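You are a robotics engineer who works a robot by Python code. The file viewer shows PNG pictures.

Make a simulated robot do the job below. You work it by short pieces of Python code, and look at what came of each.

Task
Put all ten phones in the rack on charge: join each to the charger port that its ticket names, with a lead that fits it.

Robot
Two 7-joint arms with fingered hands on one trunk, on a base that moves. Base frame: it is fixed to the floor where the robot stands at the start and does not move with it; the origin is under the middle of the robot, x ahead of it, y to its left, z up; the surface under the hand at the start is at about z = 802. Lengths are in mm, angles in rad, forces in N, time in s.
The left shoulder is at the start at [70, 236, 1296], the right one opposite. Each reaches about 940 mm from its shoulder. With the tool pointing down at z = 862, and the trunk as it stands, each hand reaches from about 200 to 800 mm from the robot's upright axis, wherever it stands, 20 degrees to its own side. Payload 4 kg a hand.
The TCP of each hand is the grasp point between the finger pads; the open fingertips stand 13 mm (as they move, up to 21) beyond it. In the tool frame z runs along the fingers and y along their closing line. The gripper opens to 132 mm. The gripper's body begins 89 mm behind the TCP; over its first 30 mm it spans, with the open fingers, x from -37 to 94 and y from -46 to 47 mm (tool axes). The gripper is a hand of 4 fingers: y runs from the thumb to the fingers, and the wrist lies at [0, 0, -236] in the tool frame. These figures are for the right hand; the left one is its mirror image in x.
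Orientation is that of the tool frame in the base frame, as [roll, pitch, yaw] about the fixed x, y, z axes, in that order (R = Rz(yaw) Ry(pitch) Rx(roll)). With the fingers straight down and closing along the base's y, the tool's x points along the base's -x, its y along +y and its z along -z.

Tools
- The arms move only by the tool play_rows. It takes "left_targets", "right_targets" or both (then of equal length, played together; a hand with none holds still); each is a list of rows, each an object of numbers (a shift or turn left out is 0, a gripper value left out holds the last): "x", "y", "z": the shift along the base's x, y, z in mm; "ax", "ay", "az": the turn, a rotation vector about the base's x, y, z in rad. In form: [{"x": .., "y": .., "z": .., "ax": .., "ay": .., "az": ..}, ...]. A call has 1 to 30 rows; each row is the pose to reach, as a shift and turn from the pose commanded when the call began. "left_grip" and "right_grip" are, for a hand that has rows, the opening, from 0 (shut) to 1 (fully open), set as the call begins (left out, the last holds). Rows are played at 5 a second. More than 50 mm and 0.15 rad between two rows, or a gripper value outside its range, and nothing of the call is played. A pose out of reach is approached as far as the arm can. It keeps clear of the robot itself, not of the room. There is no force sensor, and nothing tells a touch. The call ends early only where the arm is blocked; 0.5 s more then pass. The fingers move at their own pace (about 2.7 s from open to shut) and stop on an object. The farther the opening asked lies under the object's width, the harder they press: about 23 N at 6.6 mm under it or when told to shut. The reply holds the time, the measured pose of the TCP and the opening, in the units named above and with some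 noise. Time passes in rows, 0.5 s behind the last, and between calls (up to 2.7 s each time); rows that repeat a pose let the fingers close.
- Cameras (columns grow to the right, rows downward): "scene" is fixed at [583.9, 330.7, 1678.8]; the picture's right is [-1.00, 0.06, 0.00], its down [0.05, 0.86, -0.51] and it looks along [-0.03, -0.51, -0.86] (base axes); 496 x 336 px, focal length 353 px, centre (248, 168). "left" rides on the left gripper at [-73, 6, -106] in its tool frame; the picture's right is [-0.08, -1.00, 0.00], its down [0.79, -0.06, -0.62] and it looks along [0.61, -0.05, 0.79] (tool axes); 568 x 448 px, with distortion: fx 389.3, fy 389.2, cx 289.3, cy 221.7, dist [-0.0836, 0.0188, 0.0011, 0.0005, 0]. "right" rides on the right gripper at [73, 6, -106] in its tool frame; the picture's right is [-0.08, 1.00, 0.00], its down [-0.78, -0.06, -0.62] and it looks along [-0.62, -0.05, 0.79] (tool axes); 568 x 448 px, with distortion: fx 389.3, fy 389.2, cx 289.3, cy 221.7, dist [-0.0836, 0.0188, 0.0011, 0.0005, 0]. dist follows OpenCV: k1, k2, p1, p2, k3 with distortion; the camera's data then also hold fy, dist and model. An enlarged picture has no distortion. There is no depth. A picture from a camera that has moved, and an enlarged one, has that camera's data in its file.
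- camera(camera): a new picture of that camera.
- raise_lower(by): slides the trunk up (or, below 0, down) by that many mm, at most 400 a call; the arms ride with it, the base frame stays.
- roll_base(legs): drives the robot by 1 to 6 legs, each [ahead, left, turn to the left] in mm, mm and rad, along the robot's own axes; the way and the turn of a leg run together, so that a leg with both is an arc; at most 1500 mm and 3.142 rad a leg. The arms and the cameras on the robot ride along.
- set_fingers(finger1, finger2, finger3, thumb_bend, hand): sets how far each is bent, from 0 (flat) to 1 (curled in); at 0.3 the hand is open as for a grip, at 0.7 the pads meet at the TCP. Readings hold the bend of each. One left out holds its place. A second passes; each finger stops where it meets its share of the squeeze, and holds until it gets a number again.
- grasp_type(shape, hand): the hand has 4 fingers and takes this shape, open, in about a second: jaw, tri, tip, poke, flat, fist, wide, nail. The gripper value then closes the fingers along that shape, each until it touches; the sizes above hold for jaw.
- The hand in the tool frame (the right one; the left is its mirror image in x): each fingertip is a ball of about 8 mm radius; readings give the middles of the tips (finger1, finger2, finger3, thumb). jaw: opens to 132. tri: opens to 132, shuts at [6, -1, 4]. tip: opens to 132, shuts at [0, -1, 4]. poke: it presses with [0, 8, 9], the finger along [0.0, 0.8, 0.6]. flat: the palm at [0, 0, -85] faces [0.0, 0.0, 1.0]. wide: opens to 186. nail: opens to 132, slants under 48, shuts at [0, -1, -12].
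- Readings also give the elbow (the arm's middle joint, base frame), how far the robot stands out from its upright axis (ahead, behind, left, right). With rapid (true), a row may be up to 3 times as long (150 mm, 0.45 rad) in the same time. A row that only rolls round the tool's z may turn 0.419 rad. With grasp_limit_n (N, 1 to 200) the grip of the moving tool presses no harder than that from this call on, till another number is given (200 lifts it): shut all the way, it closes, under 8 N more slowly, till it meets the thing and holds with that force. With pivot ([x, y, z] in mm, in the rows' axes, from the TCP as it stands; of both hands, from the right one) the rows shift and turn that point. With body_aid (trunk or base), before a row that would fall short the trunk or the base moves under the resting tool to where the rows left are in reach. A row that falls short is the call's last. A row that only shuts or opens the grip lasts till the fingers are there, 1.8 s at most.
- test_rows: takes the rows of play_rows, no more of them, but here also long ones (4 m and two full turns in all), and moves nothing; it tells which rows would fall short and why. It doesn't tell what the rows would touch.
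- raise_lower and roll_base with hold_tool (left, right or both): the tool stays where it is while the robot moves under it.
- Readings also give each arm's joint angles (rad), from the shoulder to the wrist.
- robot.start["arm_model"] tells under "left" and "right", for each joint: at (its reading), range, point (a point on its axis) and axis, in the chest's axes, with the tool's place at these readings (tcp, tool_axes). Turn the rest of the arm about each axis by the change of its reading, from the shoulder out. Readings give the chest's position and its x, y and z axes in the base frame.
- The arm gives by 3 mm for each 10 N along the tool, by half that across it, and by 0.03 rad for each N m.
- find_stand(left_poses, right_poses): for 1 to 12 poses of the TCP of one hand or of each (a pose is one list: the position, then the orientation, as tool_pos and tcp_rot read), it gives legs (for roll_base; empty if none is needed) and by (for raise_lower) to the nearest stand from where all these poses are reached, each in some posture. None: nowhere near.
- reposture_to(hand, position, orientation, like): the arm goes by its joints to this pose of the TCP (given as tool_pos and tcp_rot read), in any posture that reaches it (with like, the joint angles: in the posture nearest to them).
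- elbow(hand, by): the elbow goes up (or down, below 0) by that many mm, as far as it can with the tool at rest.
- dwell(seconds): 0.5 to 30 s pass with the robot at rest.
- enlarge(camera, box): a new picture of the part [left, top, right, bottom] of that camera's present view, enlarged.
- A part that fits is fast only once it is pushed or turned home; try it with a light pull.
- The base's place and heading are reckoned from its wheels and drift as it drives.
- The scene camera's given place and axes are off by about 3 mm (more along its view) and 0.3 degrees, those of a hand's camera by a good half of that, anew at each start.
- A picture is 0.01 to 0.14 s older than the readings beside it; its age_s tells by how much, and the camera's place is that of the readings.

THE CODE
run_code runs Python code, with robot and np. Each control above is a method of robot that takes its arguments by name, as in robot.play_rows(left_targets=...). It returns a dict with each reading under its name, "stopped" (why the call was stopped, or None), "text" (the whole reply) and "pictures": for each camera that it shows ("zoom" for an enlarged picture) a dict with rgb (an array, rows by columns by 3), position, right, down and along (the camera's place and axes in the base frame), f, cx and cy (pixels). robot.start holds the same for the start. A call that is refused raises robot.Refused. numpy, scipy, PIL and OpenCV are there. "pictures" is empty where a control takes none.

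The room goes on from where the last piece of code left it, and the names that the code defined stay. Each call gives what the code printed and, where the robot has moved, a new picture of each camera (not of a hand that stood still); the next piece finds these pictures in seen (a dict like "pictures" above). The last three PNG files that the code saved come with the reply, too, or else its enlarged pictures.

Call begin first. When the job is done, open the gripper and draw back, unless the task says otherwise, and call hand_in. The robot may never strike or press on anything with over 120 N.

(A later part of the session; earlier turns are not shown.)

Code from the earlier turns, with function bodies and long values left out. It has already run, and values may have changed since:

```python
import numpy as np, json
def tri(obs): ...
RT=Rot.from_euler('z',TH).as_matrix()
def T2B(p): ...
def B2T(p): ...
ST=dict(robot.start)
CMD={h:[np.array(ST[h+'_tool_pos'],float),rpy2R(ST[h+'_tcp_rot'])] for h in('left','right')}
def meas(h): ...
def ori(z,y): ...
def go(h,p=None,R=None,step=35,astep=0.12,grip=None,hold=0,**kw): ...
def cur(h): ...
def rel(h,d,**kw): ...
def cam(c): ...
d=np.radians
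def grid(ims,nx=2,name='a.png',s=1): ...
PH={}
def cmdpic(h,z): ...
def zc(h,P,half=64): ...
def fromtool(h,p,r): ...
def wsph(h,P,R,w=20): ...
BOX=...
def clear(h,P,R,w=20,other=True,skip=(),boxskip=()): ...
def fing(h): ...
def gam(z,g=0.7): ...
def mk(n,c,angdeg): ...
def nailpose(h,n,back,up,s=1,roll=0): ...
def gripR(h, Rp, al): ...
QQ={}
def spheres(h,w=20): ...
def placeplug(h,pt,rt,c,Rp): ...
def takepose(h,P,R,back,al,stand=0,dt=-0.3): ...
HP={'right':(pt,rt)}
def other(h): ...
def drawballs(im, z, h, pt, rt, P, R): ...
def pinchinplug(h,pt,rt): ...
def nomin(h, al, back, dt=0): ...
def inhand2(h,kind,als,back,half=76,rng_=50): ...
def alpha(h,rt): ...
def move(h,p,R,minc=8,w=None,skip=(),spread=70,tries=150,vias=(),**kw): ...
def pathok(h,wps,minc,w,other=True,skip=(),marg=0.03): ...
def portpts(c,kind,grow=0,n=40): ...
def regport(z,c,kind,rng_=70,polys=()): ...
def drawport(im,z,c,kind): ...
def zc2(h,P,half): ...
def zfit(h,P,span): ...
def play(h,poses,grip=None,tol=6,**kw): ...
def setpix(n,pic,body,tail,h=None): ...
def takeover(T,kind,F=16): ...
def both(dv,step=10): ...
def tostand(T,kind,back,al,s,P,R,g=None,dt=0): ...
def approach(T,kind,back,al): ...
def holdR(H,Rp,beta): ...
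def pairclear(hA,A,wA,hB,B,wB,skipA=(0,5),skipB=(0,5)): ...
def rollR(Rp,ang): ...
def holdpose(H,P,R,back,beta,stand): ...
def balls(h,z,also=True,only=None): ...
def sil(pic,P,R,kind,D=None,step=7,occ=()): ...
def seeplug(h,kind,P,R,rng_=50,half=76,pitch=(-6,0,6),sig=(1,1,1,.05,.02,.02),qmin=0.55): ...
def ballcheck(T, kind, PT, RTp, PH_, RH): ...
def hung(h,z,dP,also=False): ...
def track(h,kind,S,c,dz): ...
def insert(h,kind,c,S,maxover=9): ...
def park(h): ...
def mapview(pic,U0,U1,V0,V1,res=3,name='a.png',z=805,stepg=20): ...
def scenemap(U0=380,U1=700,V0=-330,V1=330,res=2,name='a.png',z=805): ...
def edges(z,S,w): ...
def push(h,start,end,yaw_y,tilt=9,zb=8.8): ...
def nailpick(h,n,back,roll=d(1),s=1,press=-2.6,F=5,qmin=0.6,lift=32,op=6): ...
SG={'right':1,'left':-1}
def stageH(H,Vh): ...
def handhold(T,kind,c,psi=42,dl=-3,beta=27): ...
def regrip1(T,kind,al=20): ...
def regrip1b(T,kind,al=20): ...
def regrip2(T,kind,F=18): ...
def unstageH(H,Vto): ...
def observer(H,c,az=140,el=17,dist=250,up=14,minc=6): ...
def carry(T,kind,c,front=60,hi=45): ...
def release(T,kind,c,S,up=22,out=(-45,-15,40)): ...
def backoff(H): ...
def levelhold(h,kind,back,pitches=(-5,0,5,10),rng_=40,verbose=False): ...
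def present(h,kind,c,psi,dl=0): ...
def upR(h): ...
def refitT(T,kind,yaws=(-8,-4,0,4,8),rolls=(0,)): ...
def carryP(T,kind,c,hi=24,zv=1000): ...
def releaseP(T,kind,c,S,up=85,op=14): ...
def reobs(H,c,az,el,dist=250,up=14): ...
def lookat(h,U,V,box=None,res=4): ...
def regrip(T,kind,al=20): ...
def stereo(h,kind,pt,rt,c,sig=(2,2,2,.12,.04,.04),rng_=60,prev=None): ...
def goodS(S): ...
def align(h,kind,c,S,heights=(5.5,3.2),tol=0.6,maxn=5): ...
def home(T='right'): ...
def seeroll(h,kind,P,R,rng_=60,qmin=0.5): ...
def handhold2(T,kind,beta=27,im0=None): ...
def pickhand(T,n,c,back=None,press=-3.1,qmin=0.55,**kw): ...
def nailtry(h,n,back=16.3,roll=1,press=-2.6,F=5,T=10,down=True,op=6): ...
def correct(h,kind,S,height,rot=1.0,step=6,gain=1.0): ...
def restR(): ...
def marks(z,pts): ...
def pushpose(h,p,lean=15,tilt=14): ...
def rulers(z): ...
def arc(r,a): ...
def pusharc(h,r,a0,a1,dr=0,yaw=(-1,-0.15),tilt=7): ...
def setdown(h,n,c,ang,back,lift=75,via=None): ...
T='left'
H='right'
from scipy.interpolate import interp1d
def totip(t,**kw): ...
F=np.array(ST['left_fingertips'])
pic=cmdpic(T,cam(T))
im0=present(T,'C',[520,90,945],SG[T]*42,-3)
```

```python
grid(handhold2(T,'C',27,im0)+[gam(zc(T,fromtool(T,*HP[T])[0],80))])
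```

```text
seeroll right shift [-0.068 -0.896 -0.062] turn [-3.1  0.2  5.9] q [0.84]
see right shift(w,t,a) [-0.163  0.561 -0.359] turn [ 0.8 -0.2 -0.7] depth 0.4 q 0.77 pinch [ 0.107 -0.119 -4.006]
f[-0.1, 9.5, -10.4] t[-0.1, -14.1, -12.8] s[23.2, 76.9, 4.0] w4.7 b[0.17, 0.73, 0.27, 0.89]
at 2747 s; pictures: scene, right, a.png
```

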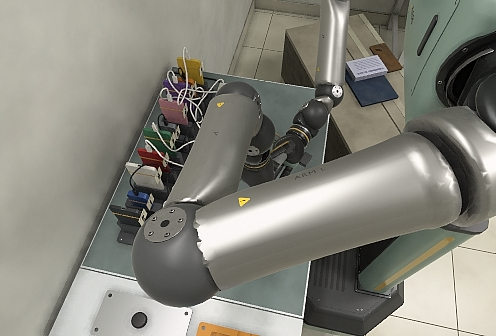

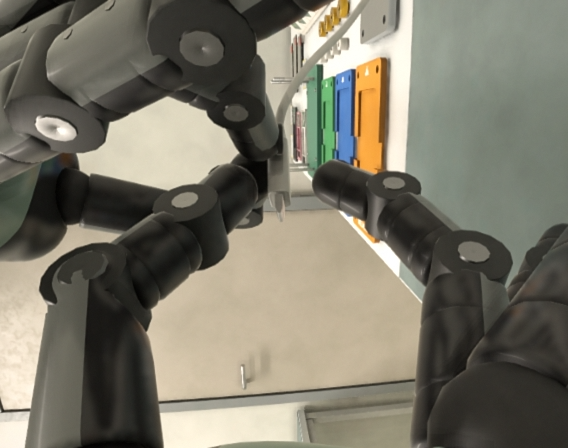

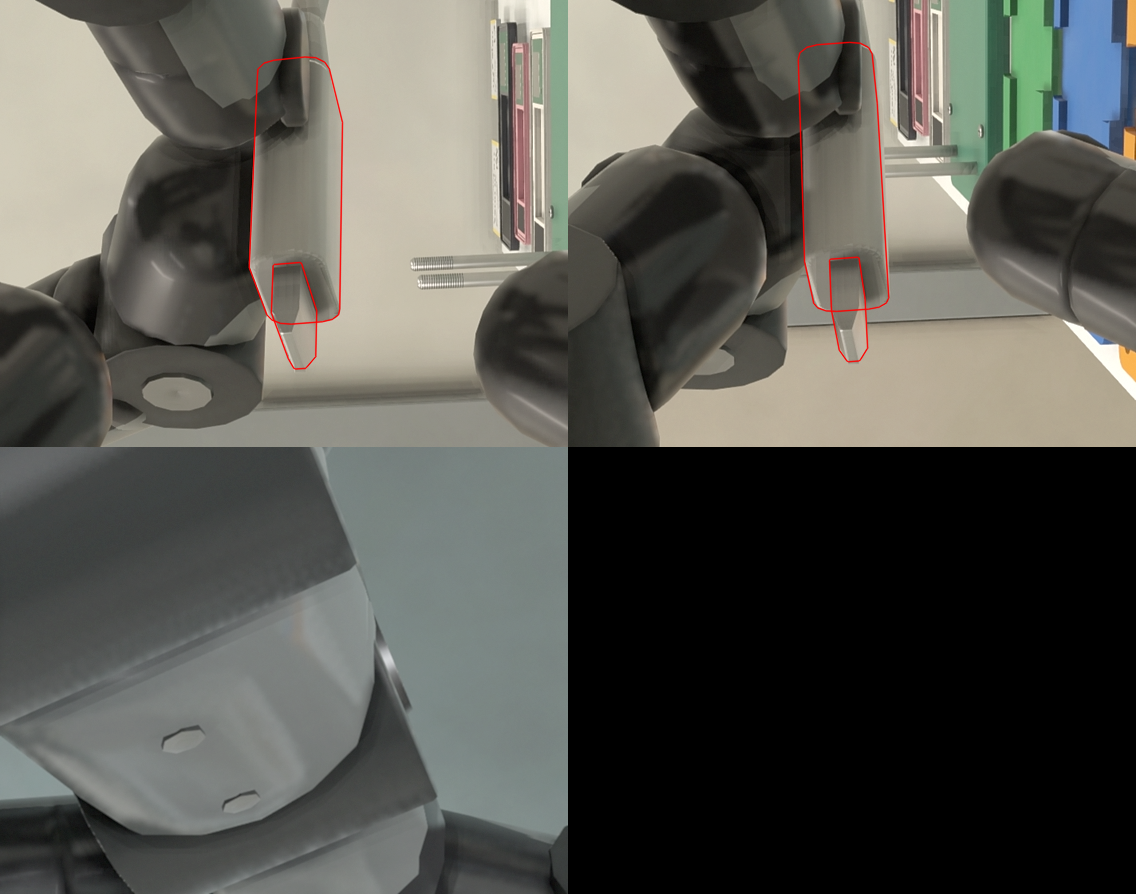

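```python
grid(regrip(T,'C',20))
```

```text
H f[-0.2, 8.0, 4.1] t[0.1, -11.8, 4.5] s[-22.7, 79.7, 2.8] w3.2 b[0.25, 0.7, 0.24, 0.69]
H sees 0.69 [-0.243 -1.158  0.839] [-2.  -0.   0.8]
T sees 0.68 [-1.705  0.762  0.467] [0.  0.2 0.1]
see left shift(w,t,a) [-0.094 -0.358 -1.682] turn [-0.  -0.2 -0. ] depth -0.8 q 0.74 pinch [ -0.109   0.24  -14.501]
ballcheck (score,along ray,t) [[0.94, 1.2, -0.73], [0.48, 3.4, -2.28]]
  off [ 0.028  0.618 -2.366]
see left shift(w,t,a) [-0.125  0.622  0.96 ] turn [ 0.   0.1 -0. ] depth 0.2 q 0.86 pinch [ -0.59   -0.262 -17.016]
ballcheck (score,along ray,t) [[1.52, -0.4, -0.41], [0.19, 2.2, -2.26]]
  off [-0.171  0.301  1.194]
T f[-0.9, 10.4, 5.4] t[-0.1, -13.9, 3.6] s[23.5, 83.0, 1.5] w8.0 b[0.18, 0.69, 0.21, 0.67]
see right shift(w,t,a) [ 0.579  0.743 -1.436] turn [-0.3 -0.1 -0. ] depth 0.4 q 0.78 pinch [13.499  0.428 23.205]
see left shift(w,t,a) [-0.642 -0.767 -0.485] turn [ 0.9 -0.7 -0.1] depth 0.3 q 0.86 pinch [ -0.608   0.586 -15.757]
alpha 19.373922455500228
refit [0.82 0.9  0.7 ] [ 0.2 -0.2 -0.1] pinch [ -0.637   0.555 -15.765] alpha 19.2
at 2771 s; pictures: scene, right, left, a.png
```

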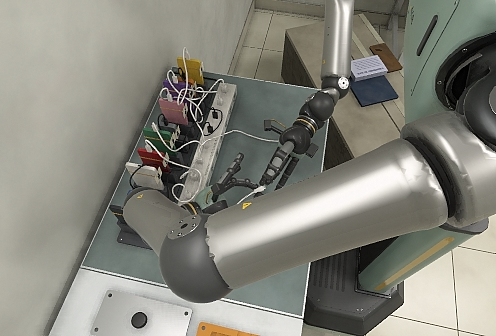

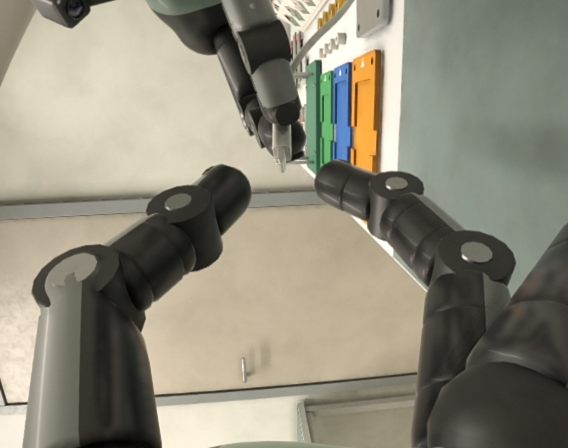

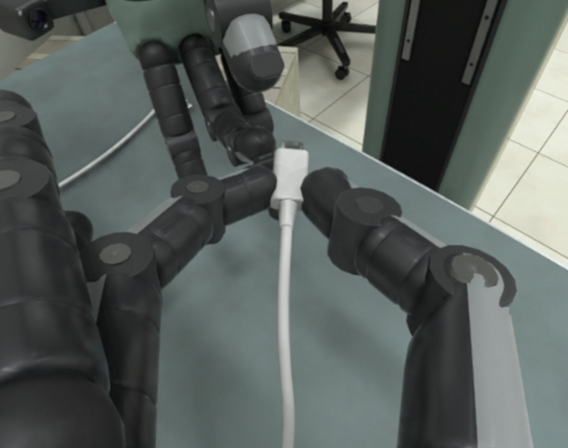

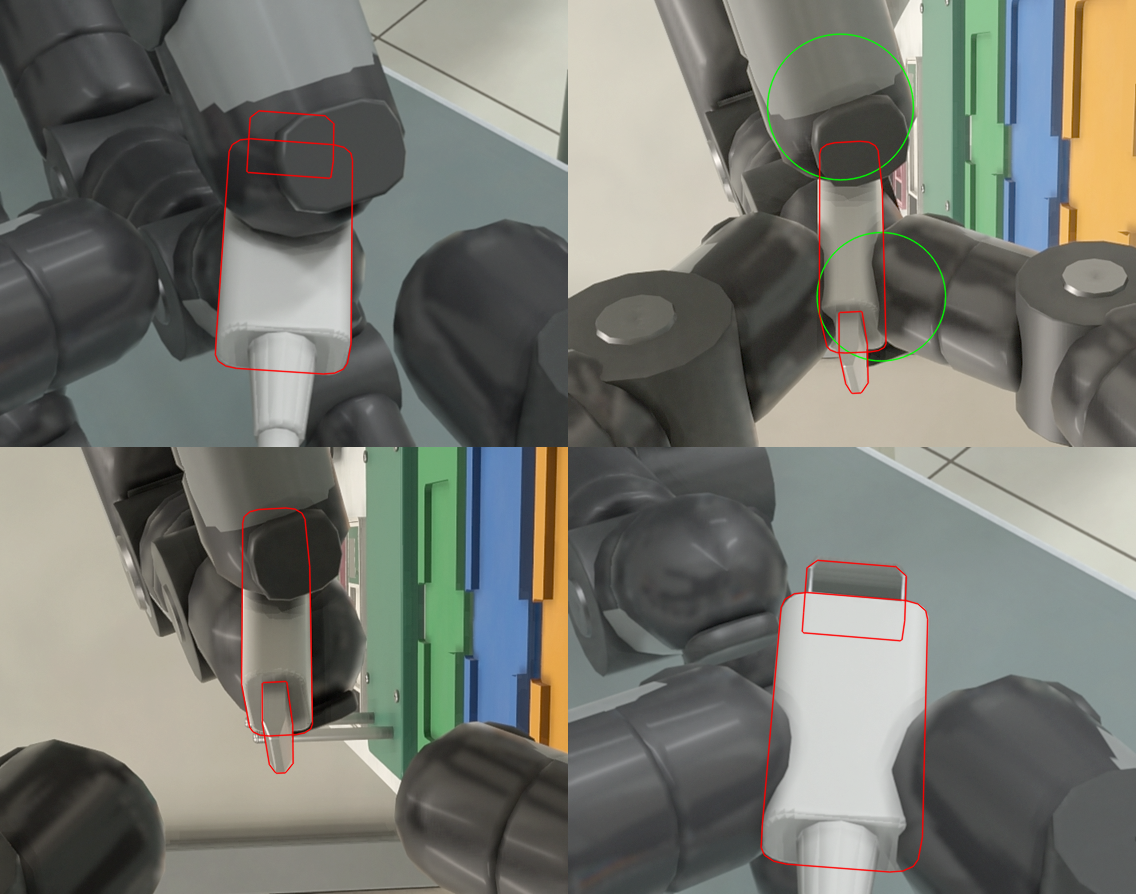

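```python
c=np.array(PH['black']);unstageH(H,c[1]);carryP(T,'C',c,zv=1010);observer(H,c,az=148,el=19);S=stereo(T,'C',*HP[T],c,rng_=50);grid(S['ims'])
```

```text
clear (np.float64(38.5), 'black', 1)
tip-port [ 0.554  1.93  11.183] turn(U,V,Z) [-1.6  1.4 -0.6] q 0.72 [0.66 0.71 0.71 1.  ] [0.02, 0.02]
at 2793 s; pictures: scene, right, left, a.png
```

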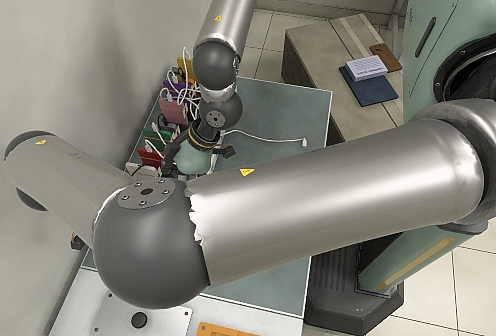

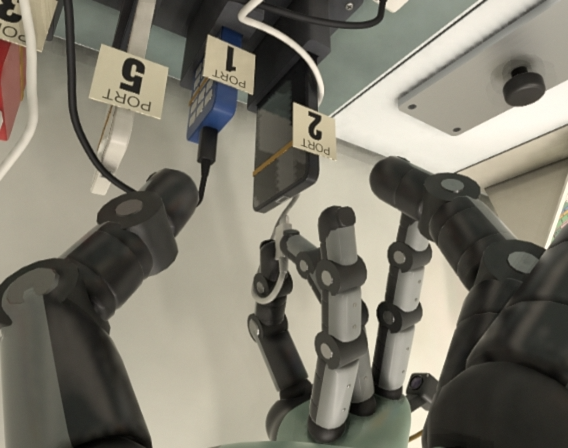

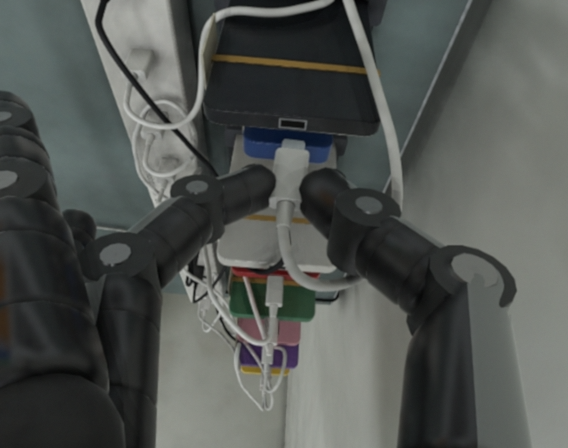

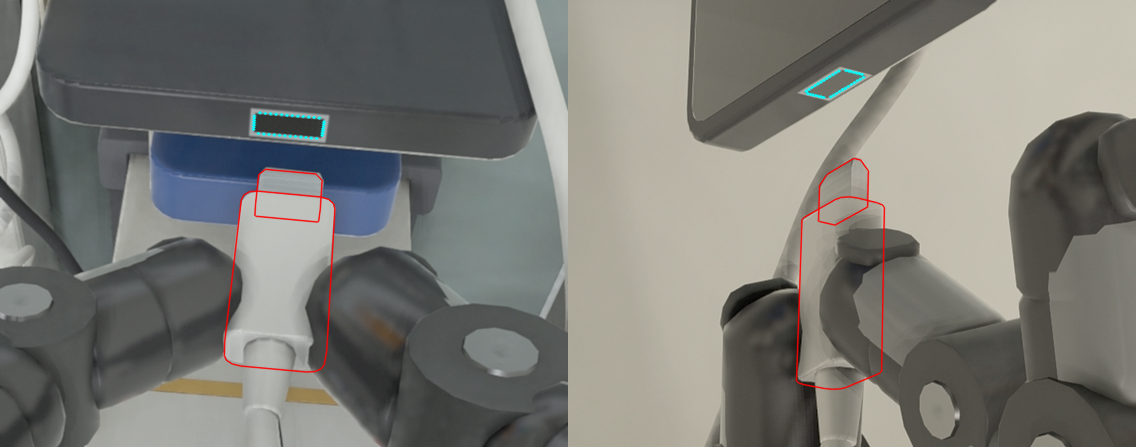

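```python
S=align(T,'C',c,S);grid(S['ims'],name='b.png');ims=insert(T,'C',c,S,maxover=8);grid(ims[-3:]+[gam(zfit(T,T2B(c+[0,0,10]),50))])
```

```text
tip-port [-0.424 -0.224  6.336] turn(U,V,Z) [0.3 0.6 0.2] q 0.66 [0.7  0.87 0.74 1.  ] [0.08, 0.08]
tip-port [ 0.042 -0.455  3.045] turn(U,V,Z) [-0.   0.2  0. ] q 0.74 [0.76 0.76 0.67 1.  ] [0.03, 0.03]
gap [ 0.12  -0.47   5.769] tilt [0.1 0.7] q 0.67 give [ 0.789 -0.625  0.428] 8.1
gap [ 0.106 -0.394  4.924] tilt [-0.2  0.1] q 0.70 give [ 0.35  -0.538  2.128] 8.1
gap [ 0.08  -0.326  3.745] tilt [-0.1  1.9] q 0.57 give [ 0.746 -0.844  2.828] 8.3
gap [ 0.072 -0.308  3.15 ] tilt [0.  0.6] q 0.78 give [ 0.852 -1.657  4.028] 8.4
gap [ 0.03  -0.11   6.727] tilt [-0.1  2.7] q 0.31 give [ 1.433 -2.638  3.228] 8.3
STUCK
cmd gap -5.5 lat [0.    0.427]
at 2800 s; pictures: scene, left, b.png, a.png
```

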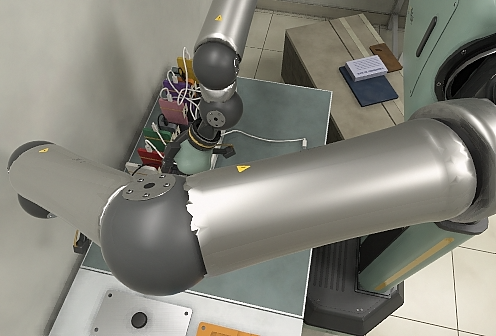

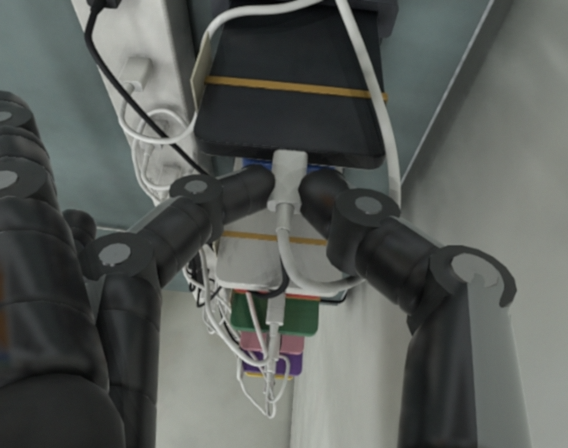

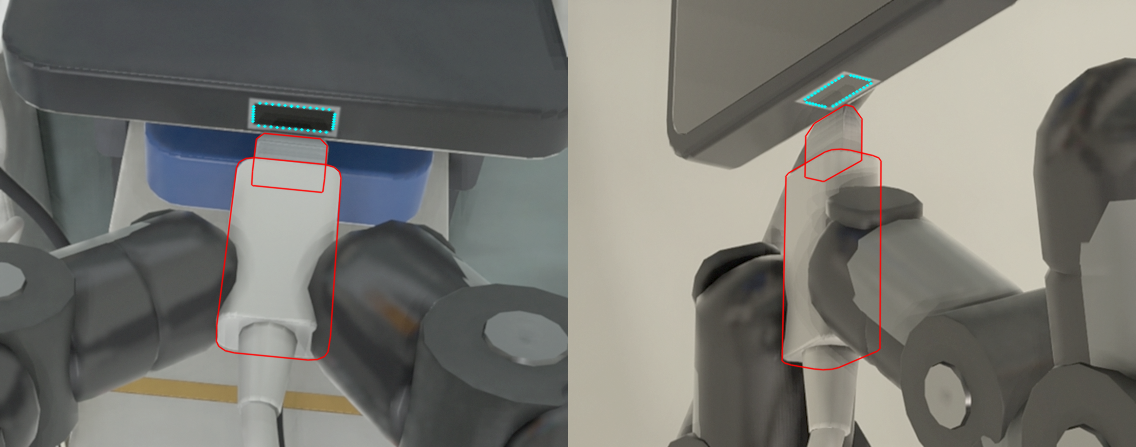

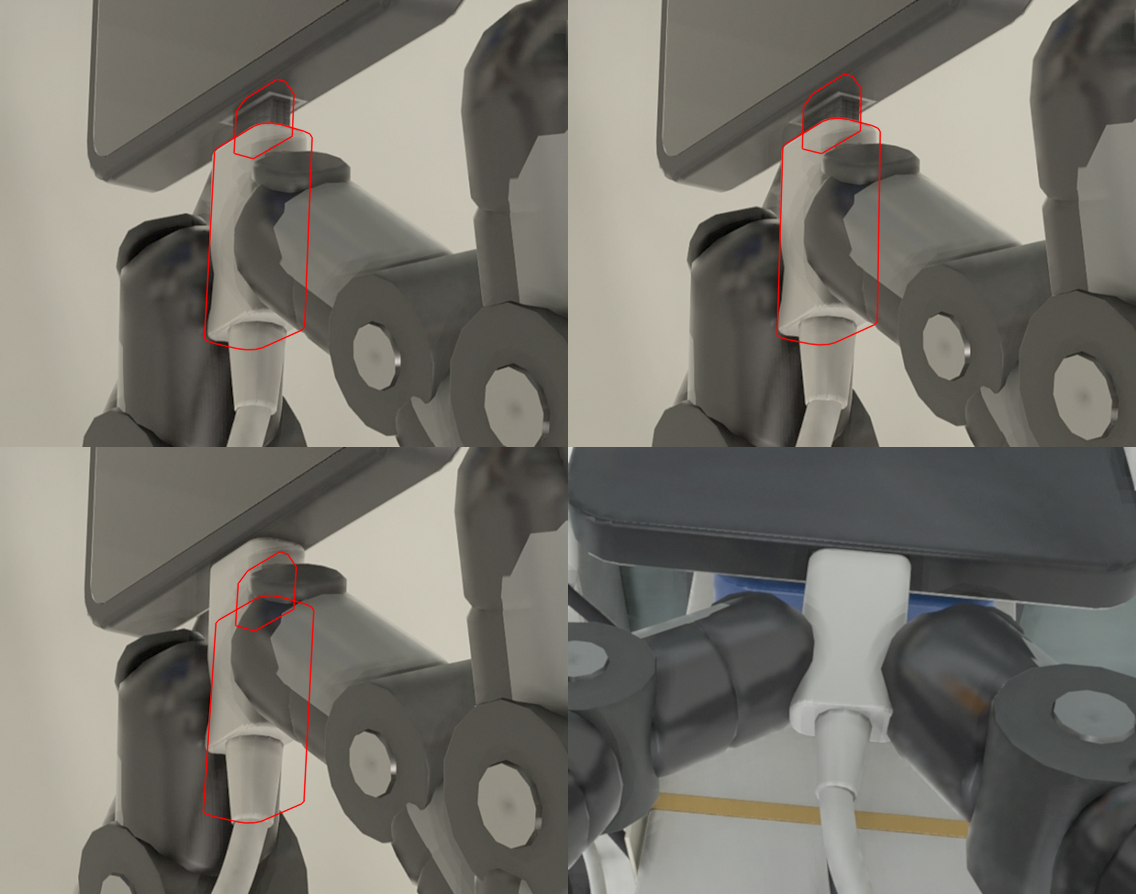

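```python
rel(T,[0,0,-1.5],step=2,hold=2,tol=15);print(B2T(meas(T)[0])-cur(T),S['over']);S['over']+=1.5
z1=gam(zfit(H,T2B(c+[0,0,12]),44))
grid([z1]+releaseP(T,'C',c,S))
```

```text
[ 1.503 -2.515  4.528] 12.226699853358696
at 2807 s; pictures: scene, left, a.png
```

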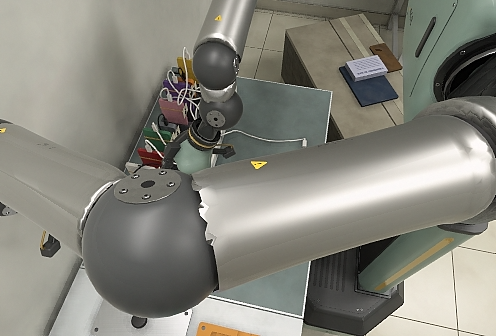

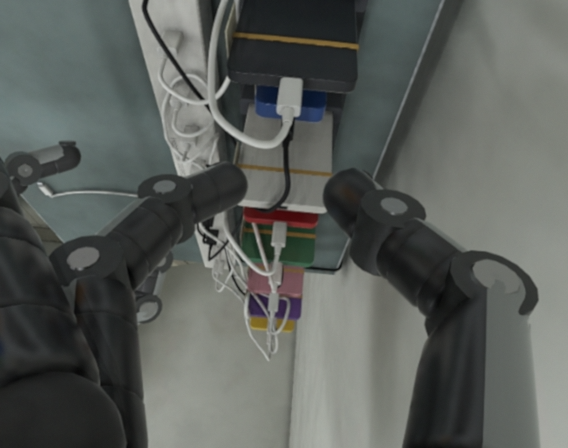

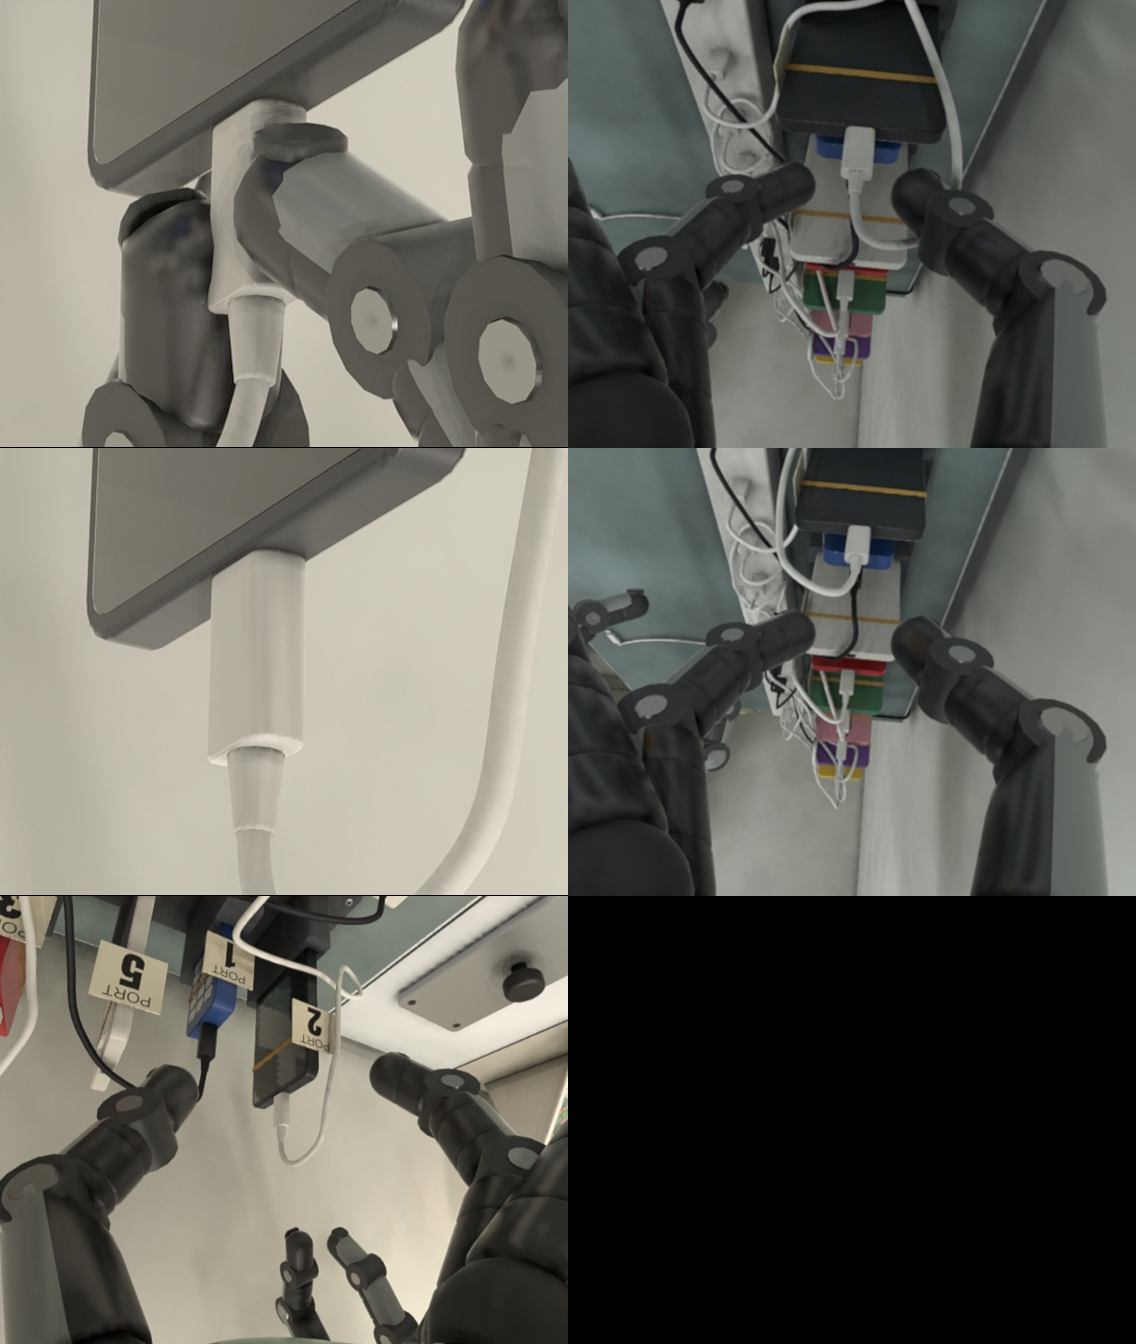

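```python
cW=np.array(PH['white']);print(cW,PH['blue'],cur(T))
backoff(H)
rel(T,[0,0,25]);u=cur(T);go(T,[u[0],150,u[2]],step=20);print(cur(T),clear(T,*CMD[T],26))
observer(H,cW,az=150,el=22,dist=270)
zT=zfit(T,T2B(cW+[-10,0,0]),130);zH=zfit(H,T2B(cW+[-10,0,0]),130)
grid([marks(zT,[cW]),marks(zH,[cW])])
```

```text
[812.2 106.8 967.5] [812.3 161.6 925. ] [ 816.352  246.742 1056.284]
[ 816.352  150.    1081.284] (np.float64(57.4), 'hand', 20)
at 2812 s; pictures: scene, right, left, a.png
```

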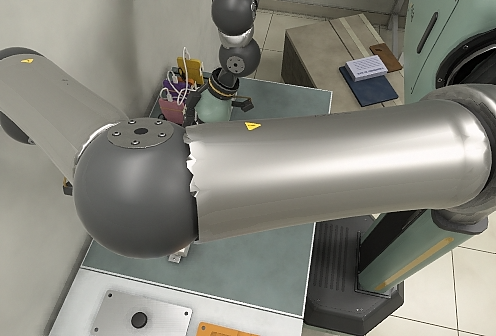

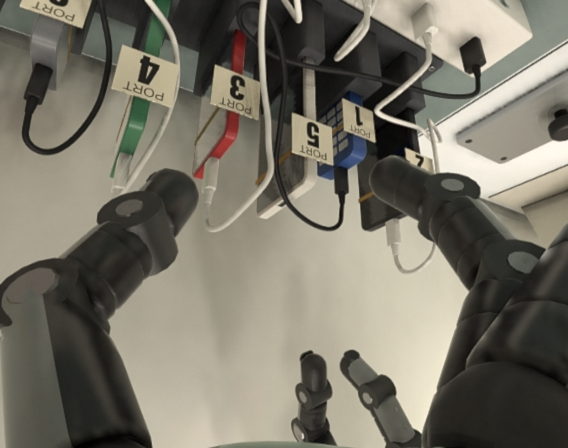

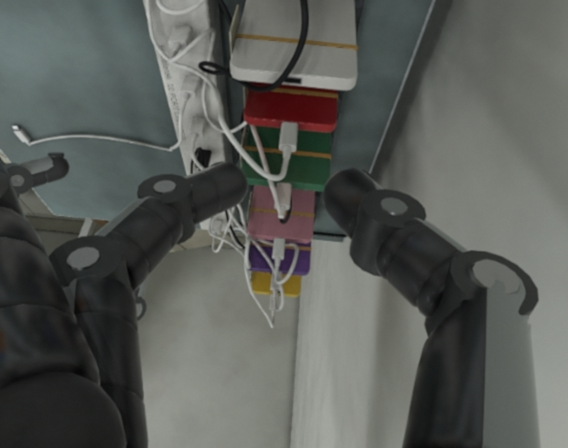

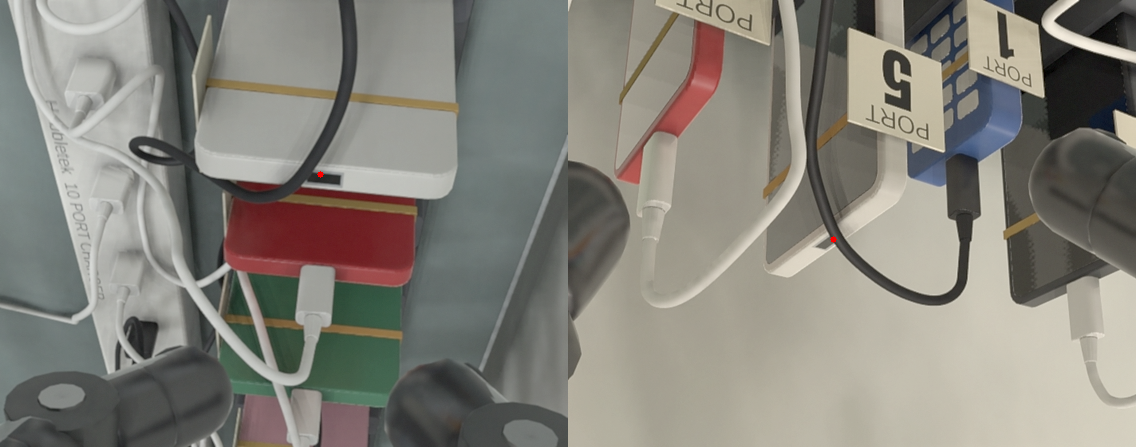

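```python
def curve(zA,A_,zB,B_,c0):
    A_=np.array(A_,float);B_=np.array(B_,float);Bd=interp1d(np.arange(len(B_)),B_,axis=0)(np.linspace(0,len(B_)-1,200));o=[]
    for a in A_:
        r=[tri([(zA,*a),(zB,*b)]) for b in Bd];e=np.array([x[1][0] for x in r])
        ks=[k for k in range(200) if e[k]<1.5 and e[k]<=e[max(k-1,0)] and e[k]<=e[min(k+1,199)]]
        print(a,[(Bd[k].round().tolist(),(B2T(r[k][0])-c0).round().tolist()) for k in ks])
curve(zT,[(345,0),(349,50),(343,100),(322,150),(295,188),(265,198),(230,188),(195,163),(160,146)],zH,[(397,230),(394,275),(375,299),(340,295),(305,275),(272,240),(250,190),(243,130),(250,70),(260,0)],cW)
print({k:v for k,v in BOX.items() if 'white' in k or 'blue' in k or 'red' in k})
```

```text
[345.   0.] [([391.0, 279.0], [3.0, 50.0, 1.0]), ([260.0, 0.0], [2.0, -1.0, -92.0])]
[349.  50.] [([371.0, 298.0], [5.0, 43.0, 9.0]), ([251.0, 60.0], [5.0, -3.0, -67.0])]
[343. 100.] [([341.0, 295.0], [5.0, 31.0, 10.0]), ([245.0, 116.0], [4.0, -6.0, -44.0])]
[322. 150.] [([306.0, 275.0], [0.0, 15.0, 9.0]), ([248.0, 176.0], [-1.0, -7.0, -20.0])]
[295. 188.] [([272.0, 239.0], [-7.0, -2.0, 3.0])]
[265. 198.] [([291.0, 260.0], [-15.0, 0.0, 12.0]), ([251.0, 192.0], [-16.0, -14.0, -5.0])]
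[230. 188.] [([341.0, 295.0], [-22.0, 12.0, 23.0]), ([244.0, 119.0], [-29.0, -24.0, -19.0])]
[195. 163.] [([379.0, 293.0], [-31.0, 19.0, 24.0]), ([255.0, 35.0], [-44.0, -28.0, -36.0])]
[160. 146.] [([395.0, 254.0], [-41.0, 17.0, 17.0])]
{'blue': ([788, np.float64(152.7203534811125), 802], [836, np.float64(168.7203534811125), np.float64(926.3781856836476)]), 't_blue': ([785, np.float64(143.7203534811125), np.float64(881.3781856836476)], [788, np.float64(177.7203534811125), np.float64(918.3781856836476)]), 'white': ([774, np.float64(101.5778451998379), 802], [850, np.float64(111.5778451998379), np.float64(968.0799445746336)]), 't_white': ([771, np.float64(89.5778451998379), np.float64(923.0799445746336)], [774, np.float64(123.5778451998379), np.float64(960.0799445746336)]), 'red': ([774, np.float64(47.43533691856322), 802], [850, np.float64(57.43533691856322), np.float64(949.8064576868239)]), 't_red': ([771, np.float64(35.43533691856322), np.float64(904.8064576868239)], [774, np.float64(69.43533691856322), np.float64(941.8064576868239)])}
at 2812 s; pictures: none, as the robot has not moved
```

```python
Rr=gripR(T,upR(T),d(8));print(RT.T@Rr)
p0=cW+[30,27.5,8.5];p1=cW+[-38,27.5,5]
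for p in (p0+[0,0,45],p0,p1):print(clear(T,T2B(p),Rr,0))
move(T,p0+[0,0,45],Rr,grip=0.0,w=26,hold=4,step=15)
go(T,p0,step=8,hold=2);i0=[gam(zfit(h_,T2B(cW+[-10,10,0]),130)) for h_ in (T,H)]
grid(i0)
```

```text
[[-0.005 -1.    -0.001]
 [-0.99   0.005 -0.139]
 [ 0.139  0.    -0.99 ]]
(np.float64(44.6), 'white', 0)
(np.float64(13.2), 'white', 5)
(np.float64(5.0), 't_white', 0)
at 2817 s; pictures: scene, left, a.png
```

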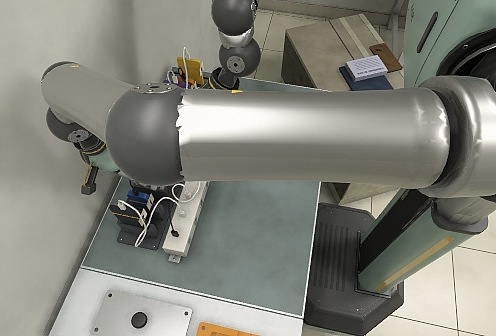

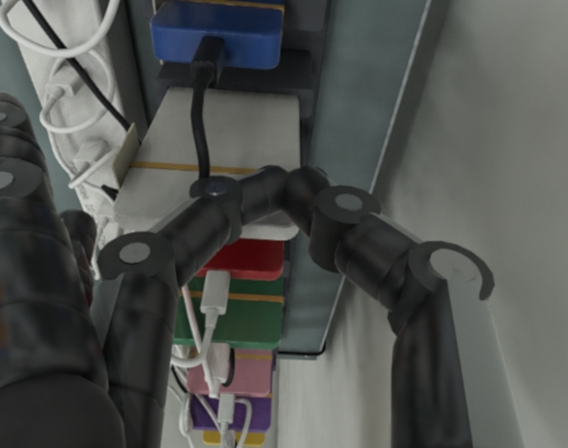

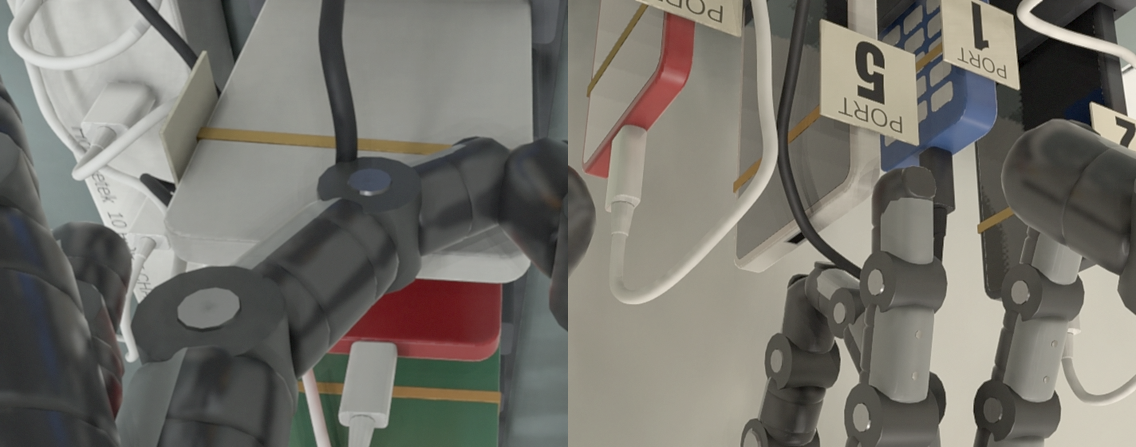

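```python
go(T,p0+[0,0,35],step=10)
p0=cW+[-12,27.5,7.5];p1=cW+[-80,27.5,7.5]
for p in (p0,(p0+p1)/2,p1):print(clear(T,T2B(p),Rr,50))
go(T,p0+[0,0,35],grip=50/132,step=12,hold=4)
go(T,p0,step=8,hold=1);i0=[gam(zfit(h_,T2B(cW+[-10,10,0]),130)) for h_ in (T,H)]
go(T,(p0+p1)/2,step=7,hold=2);i0+=[gam(zfit(h_,T2B(cW+[-20,10,0]),130)) for h_ in (T,H)]
grid(i0)
```

```text
(np.float64(6.4), 't_white', 0)
(np.float64(12.8), 'white', 5)
(np.float64(-7.4), 'hand', 22)
at 2823 s; pictures: scene, left, a.png
```

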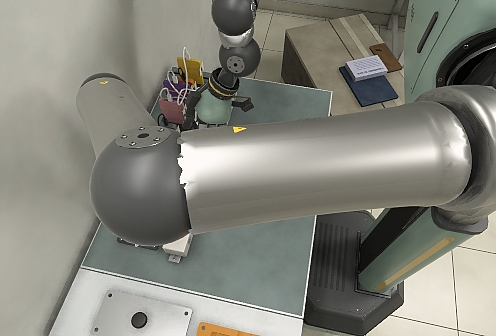

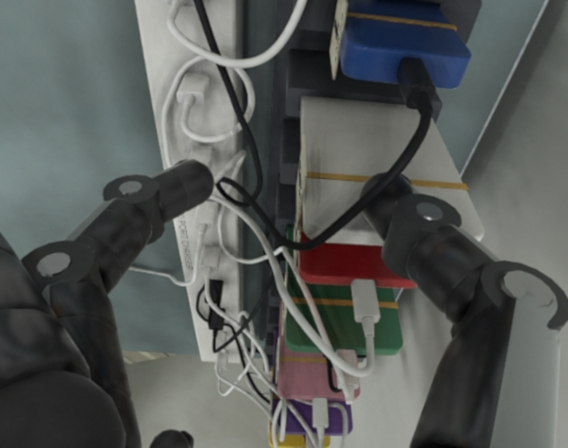

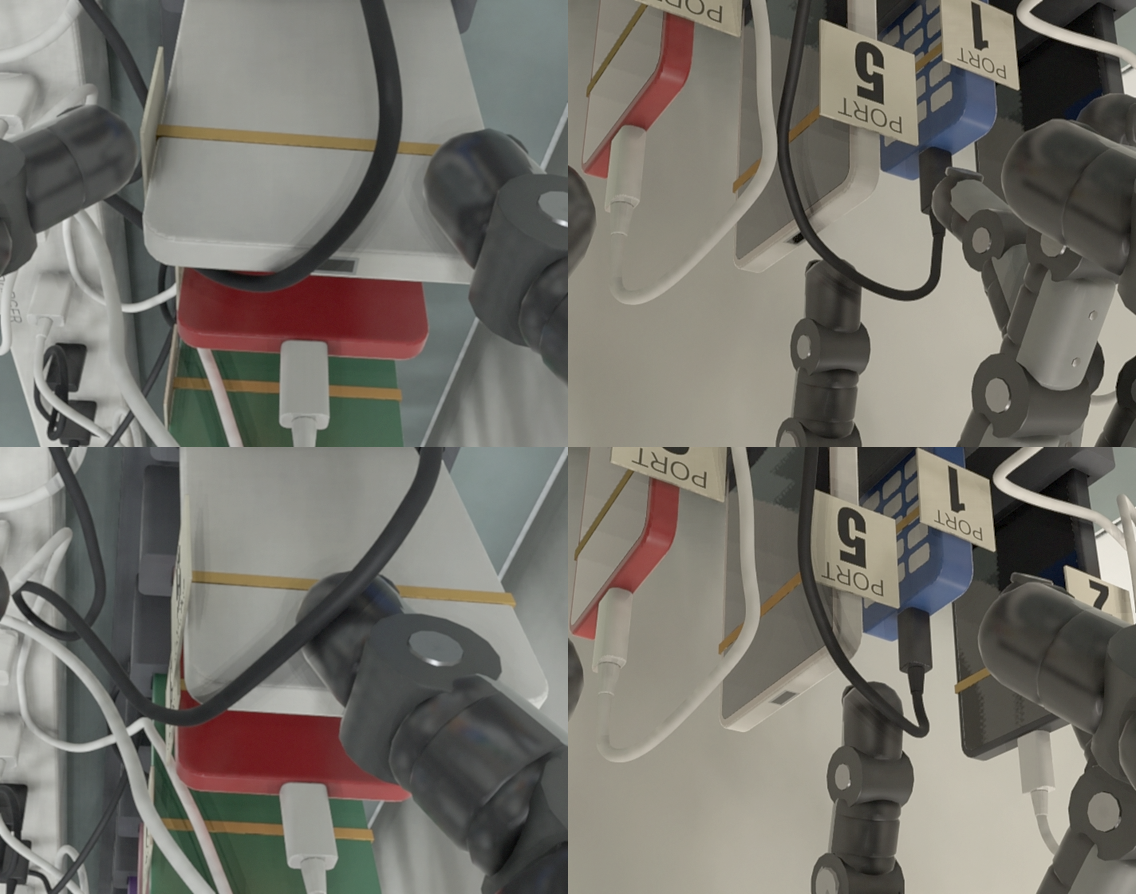

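```python
reobs(H,cW,148,22,dist=320)
p2=cW+[-64,27.5,7.5];print(clear(T,T2B(p2),Rr,50))
go(T,p2,step=5,hold=3);i0=[gam(zfit(h_,T2B(cW+[-30,10,0]),140)) for h_ in (T,H)]
go(T,p2+[22,0,0],step=5,hold=1);go(T,p2+[28,0,45],step=8,hold=2);i0+=[gam(zfit(h_,T2B(cW+[-20,10,0]),140)) for h_ in (T,H)]
grid(i0)
```

```text
(np.float64(7.7), 't_white', 5)
at 2829 s; pictures: scene, right, left, a.png
```

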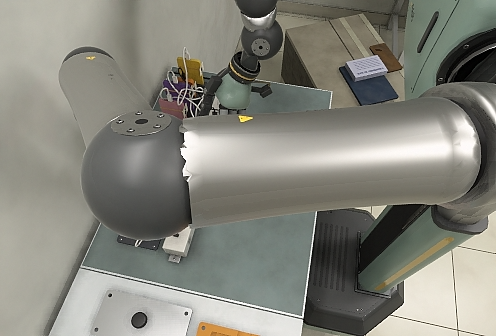

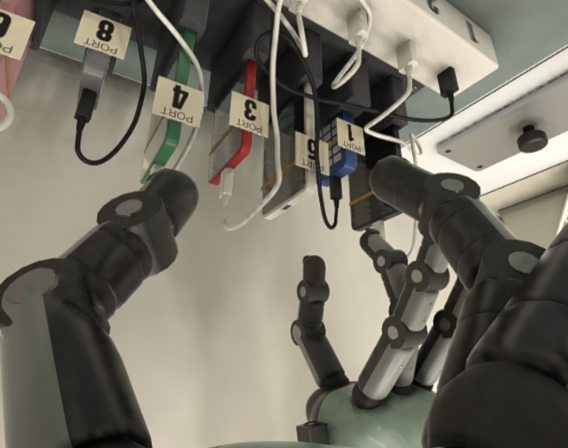

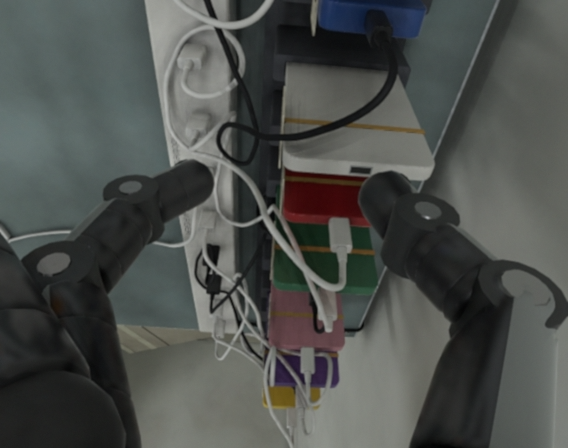

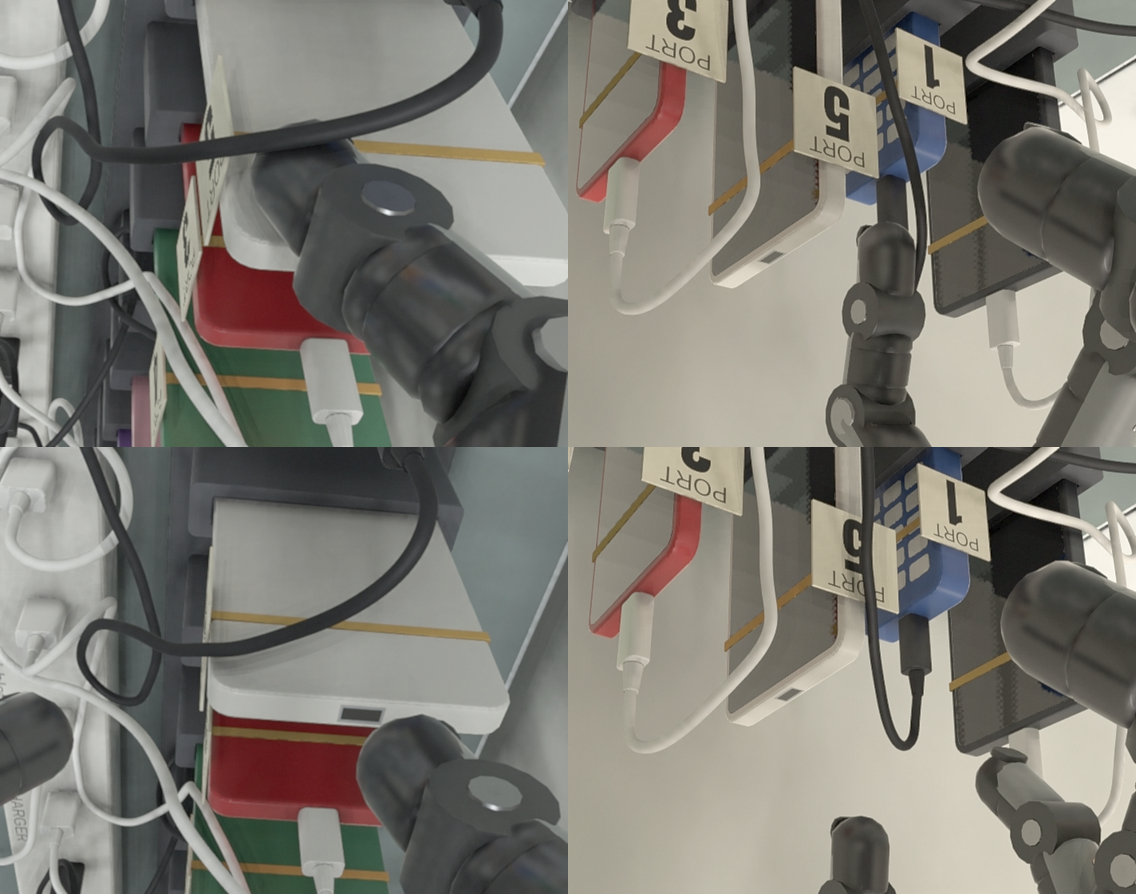

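```python
backoff(H);restR()
rel('left',[0,0,40]);rel('left',[-150,0,0]);move('left',[560,282,1010],ori([0,-0.3,-1],[-1,-0.4,0]))
move('left',[480,100,920],ori([0,0,-1],[0,-1,0]),grip=22/132)
pic=lookat('left',450,-140,box=(380,560,-250,-30),res=4)
```

```text
at 2844 s; pictures: scene, right, left, a.png
```

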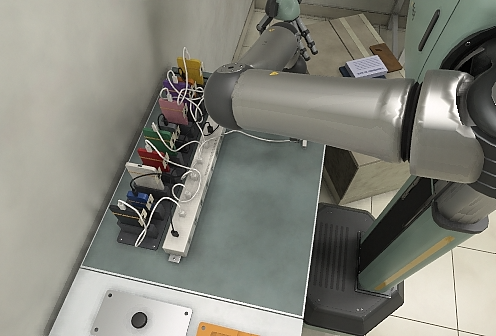

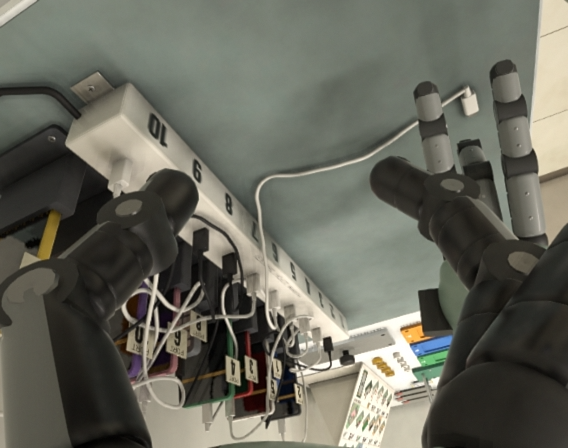

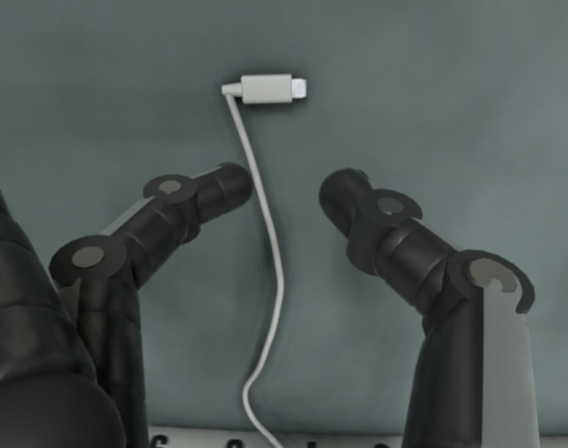

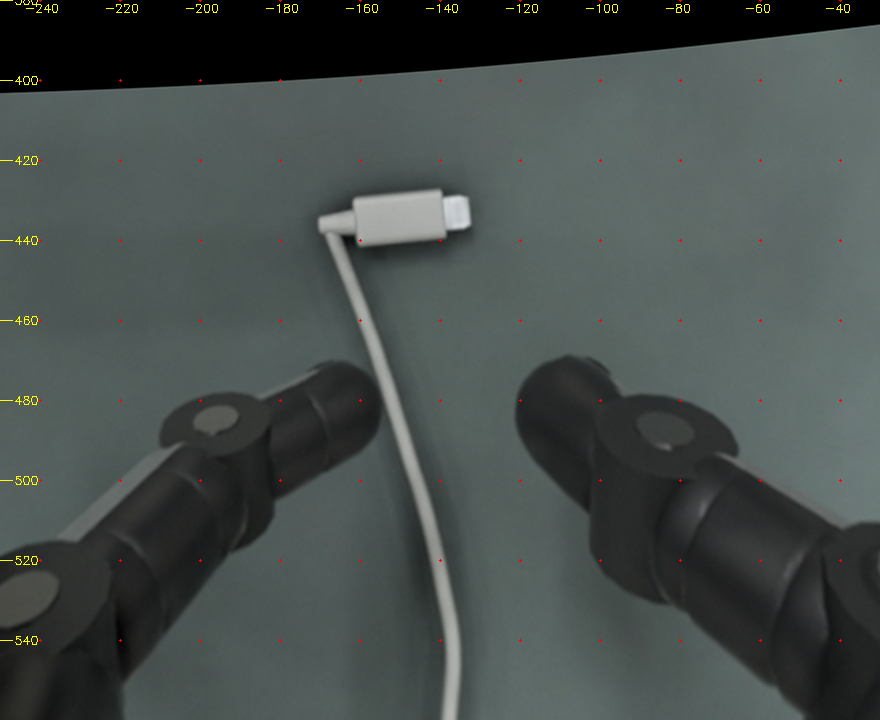

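```python
go('left',[450,-70,880],ori([0,0,-1],[0,-1,0]),grip=1,hold=8)
KC=np.array([436.,-169.])
pusharc('left',30,57,172,dr=-2,yaw=(0,-1),tilt=9)
go('left',grip=22/132)
pic=lookat('left',435,-175,box=(370,530,-270,-70),res=4)
```

```text
push err [-0.533 -0.448 -0.693] [ 0.727 -1.14   0.307]
at 2864 s; pictures: scene, left, a.png
```

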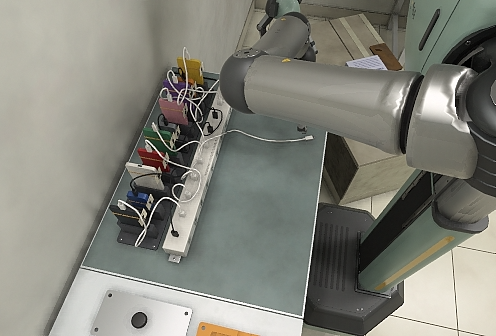

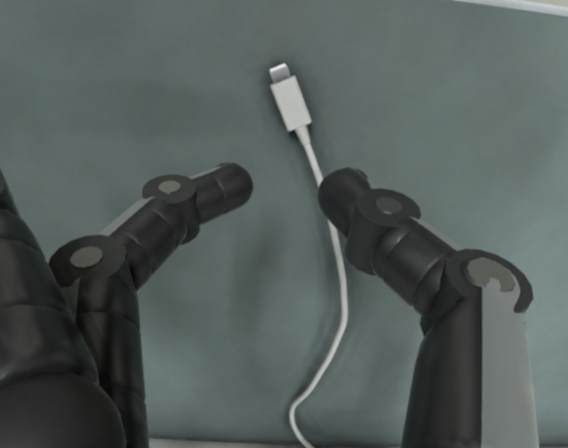

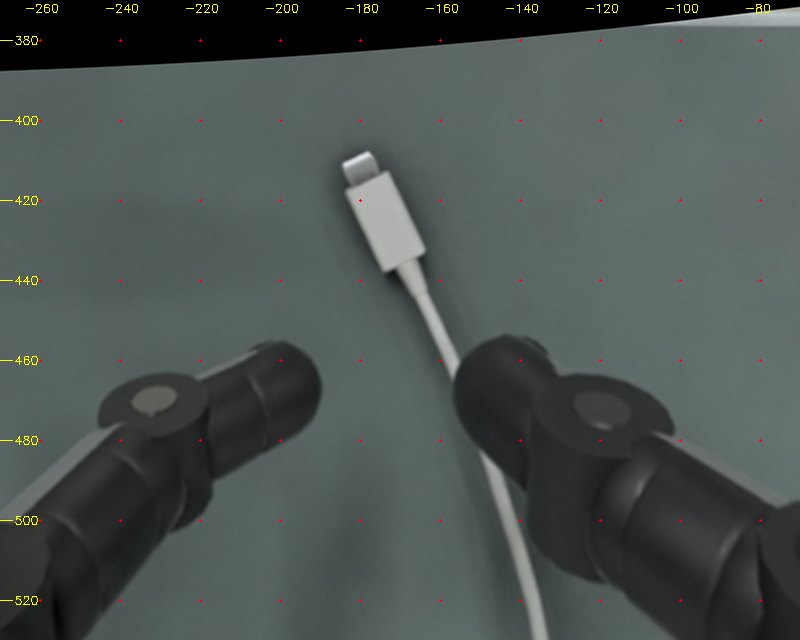

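```python
mk('8C',(425,-174),204)
a=nailpick(T,'8C',16.0,press=-2.6,F=10,qmin=0.55);grid(a);print(fing(T))
```

```text
8C c=[ 425.404 -173.147  805.184] ang=205.3 q 0.85
8C c=[ 425.094 -173.141  805.174] ang=205.4 q 0.83
press [ 0.312 -2.265  1.088]
f[-0.4, 11.7, -12.4] t[0.5, -14.0, -14.6] s[23.0, 96.6, -5.5] w8.4 b[0.07, 0.74, 0.08, 0.9]
f[-0.1, 11.1, -11.1] t[0.4, -13.8, -13.1] s[22.7, 87.7, -0.8] w8.2 b[0.18, 0.73, 0.16, 0.9]
level [-14.943  -0.868  -6.228] a [-0.999 -0.001 -0.05 ] w [-0.     1.    -0.019] q [0.93 0.81 0.73]
[array([ 12.054,   5.38 , -14.596]), array([-12.802,   7.885, -14.96 ])]
f[-0.1, 11.1, -11.1] t[0.4, -13.8, -13.1] s[22.7, 87.7, -0.8] w8.2 b[0.18, 0.73, 0.16, 0.9]
at 2874 s; pictures: scene, left, a.png
```

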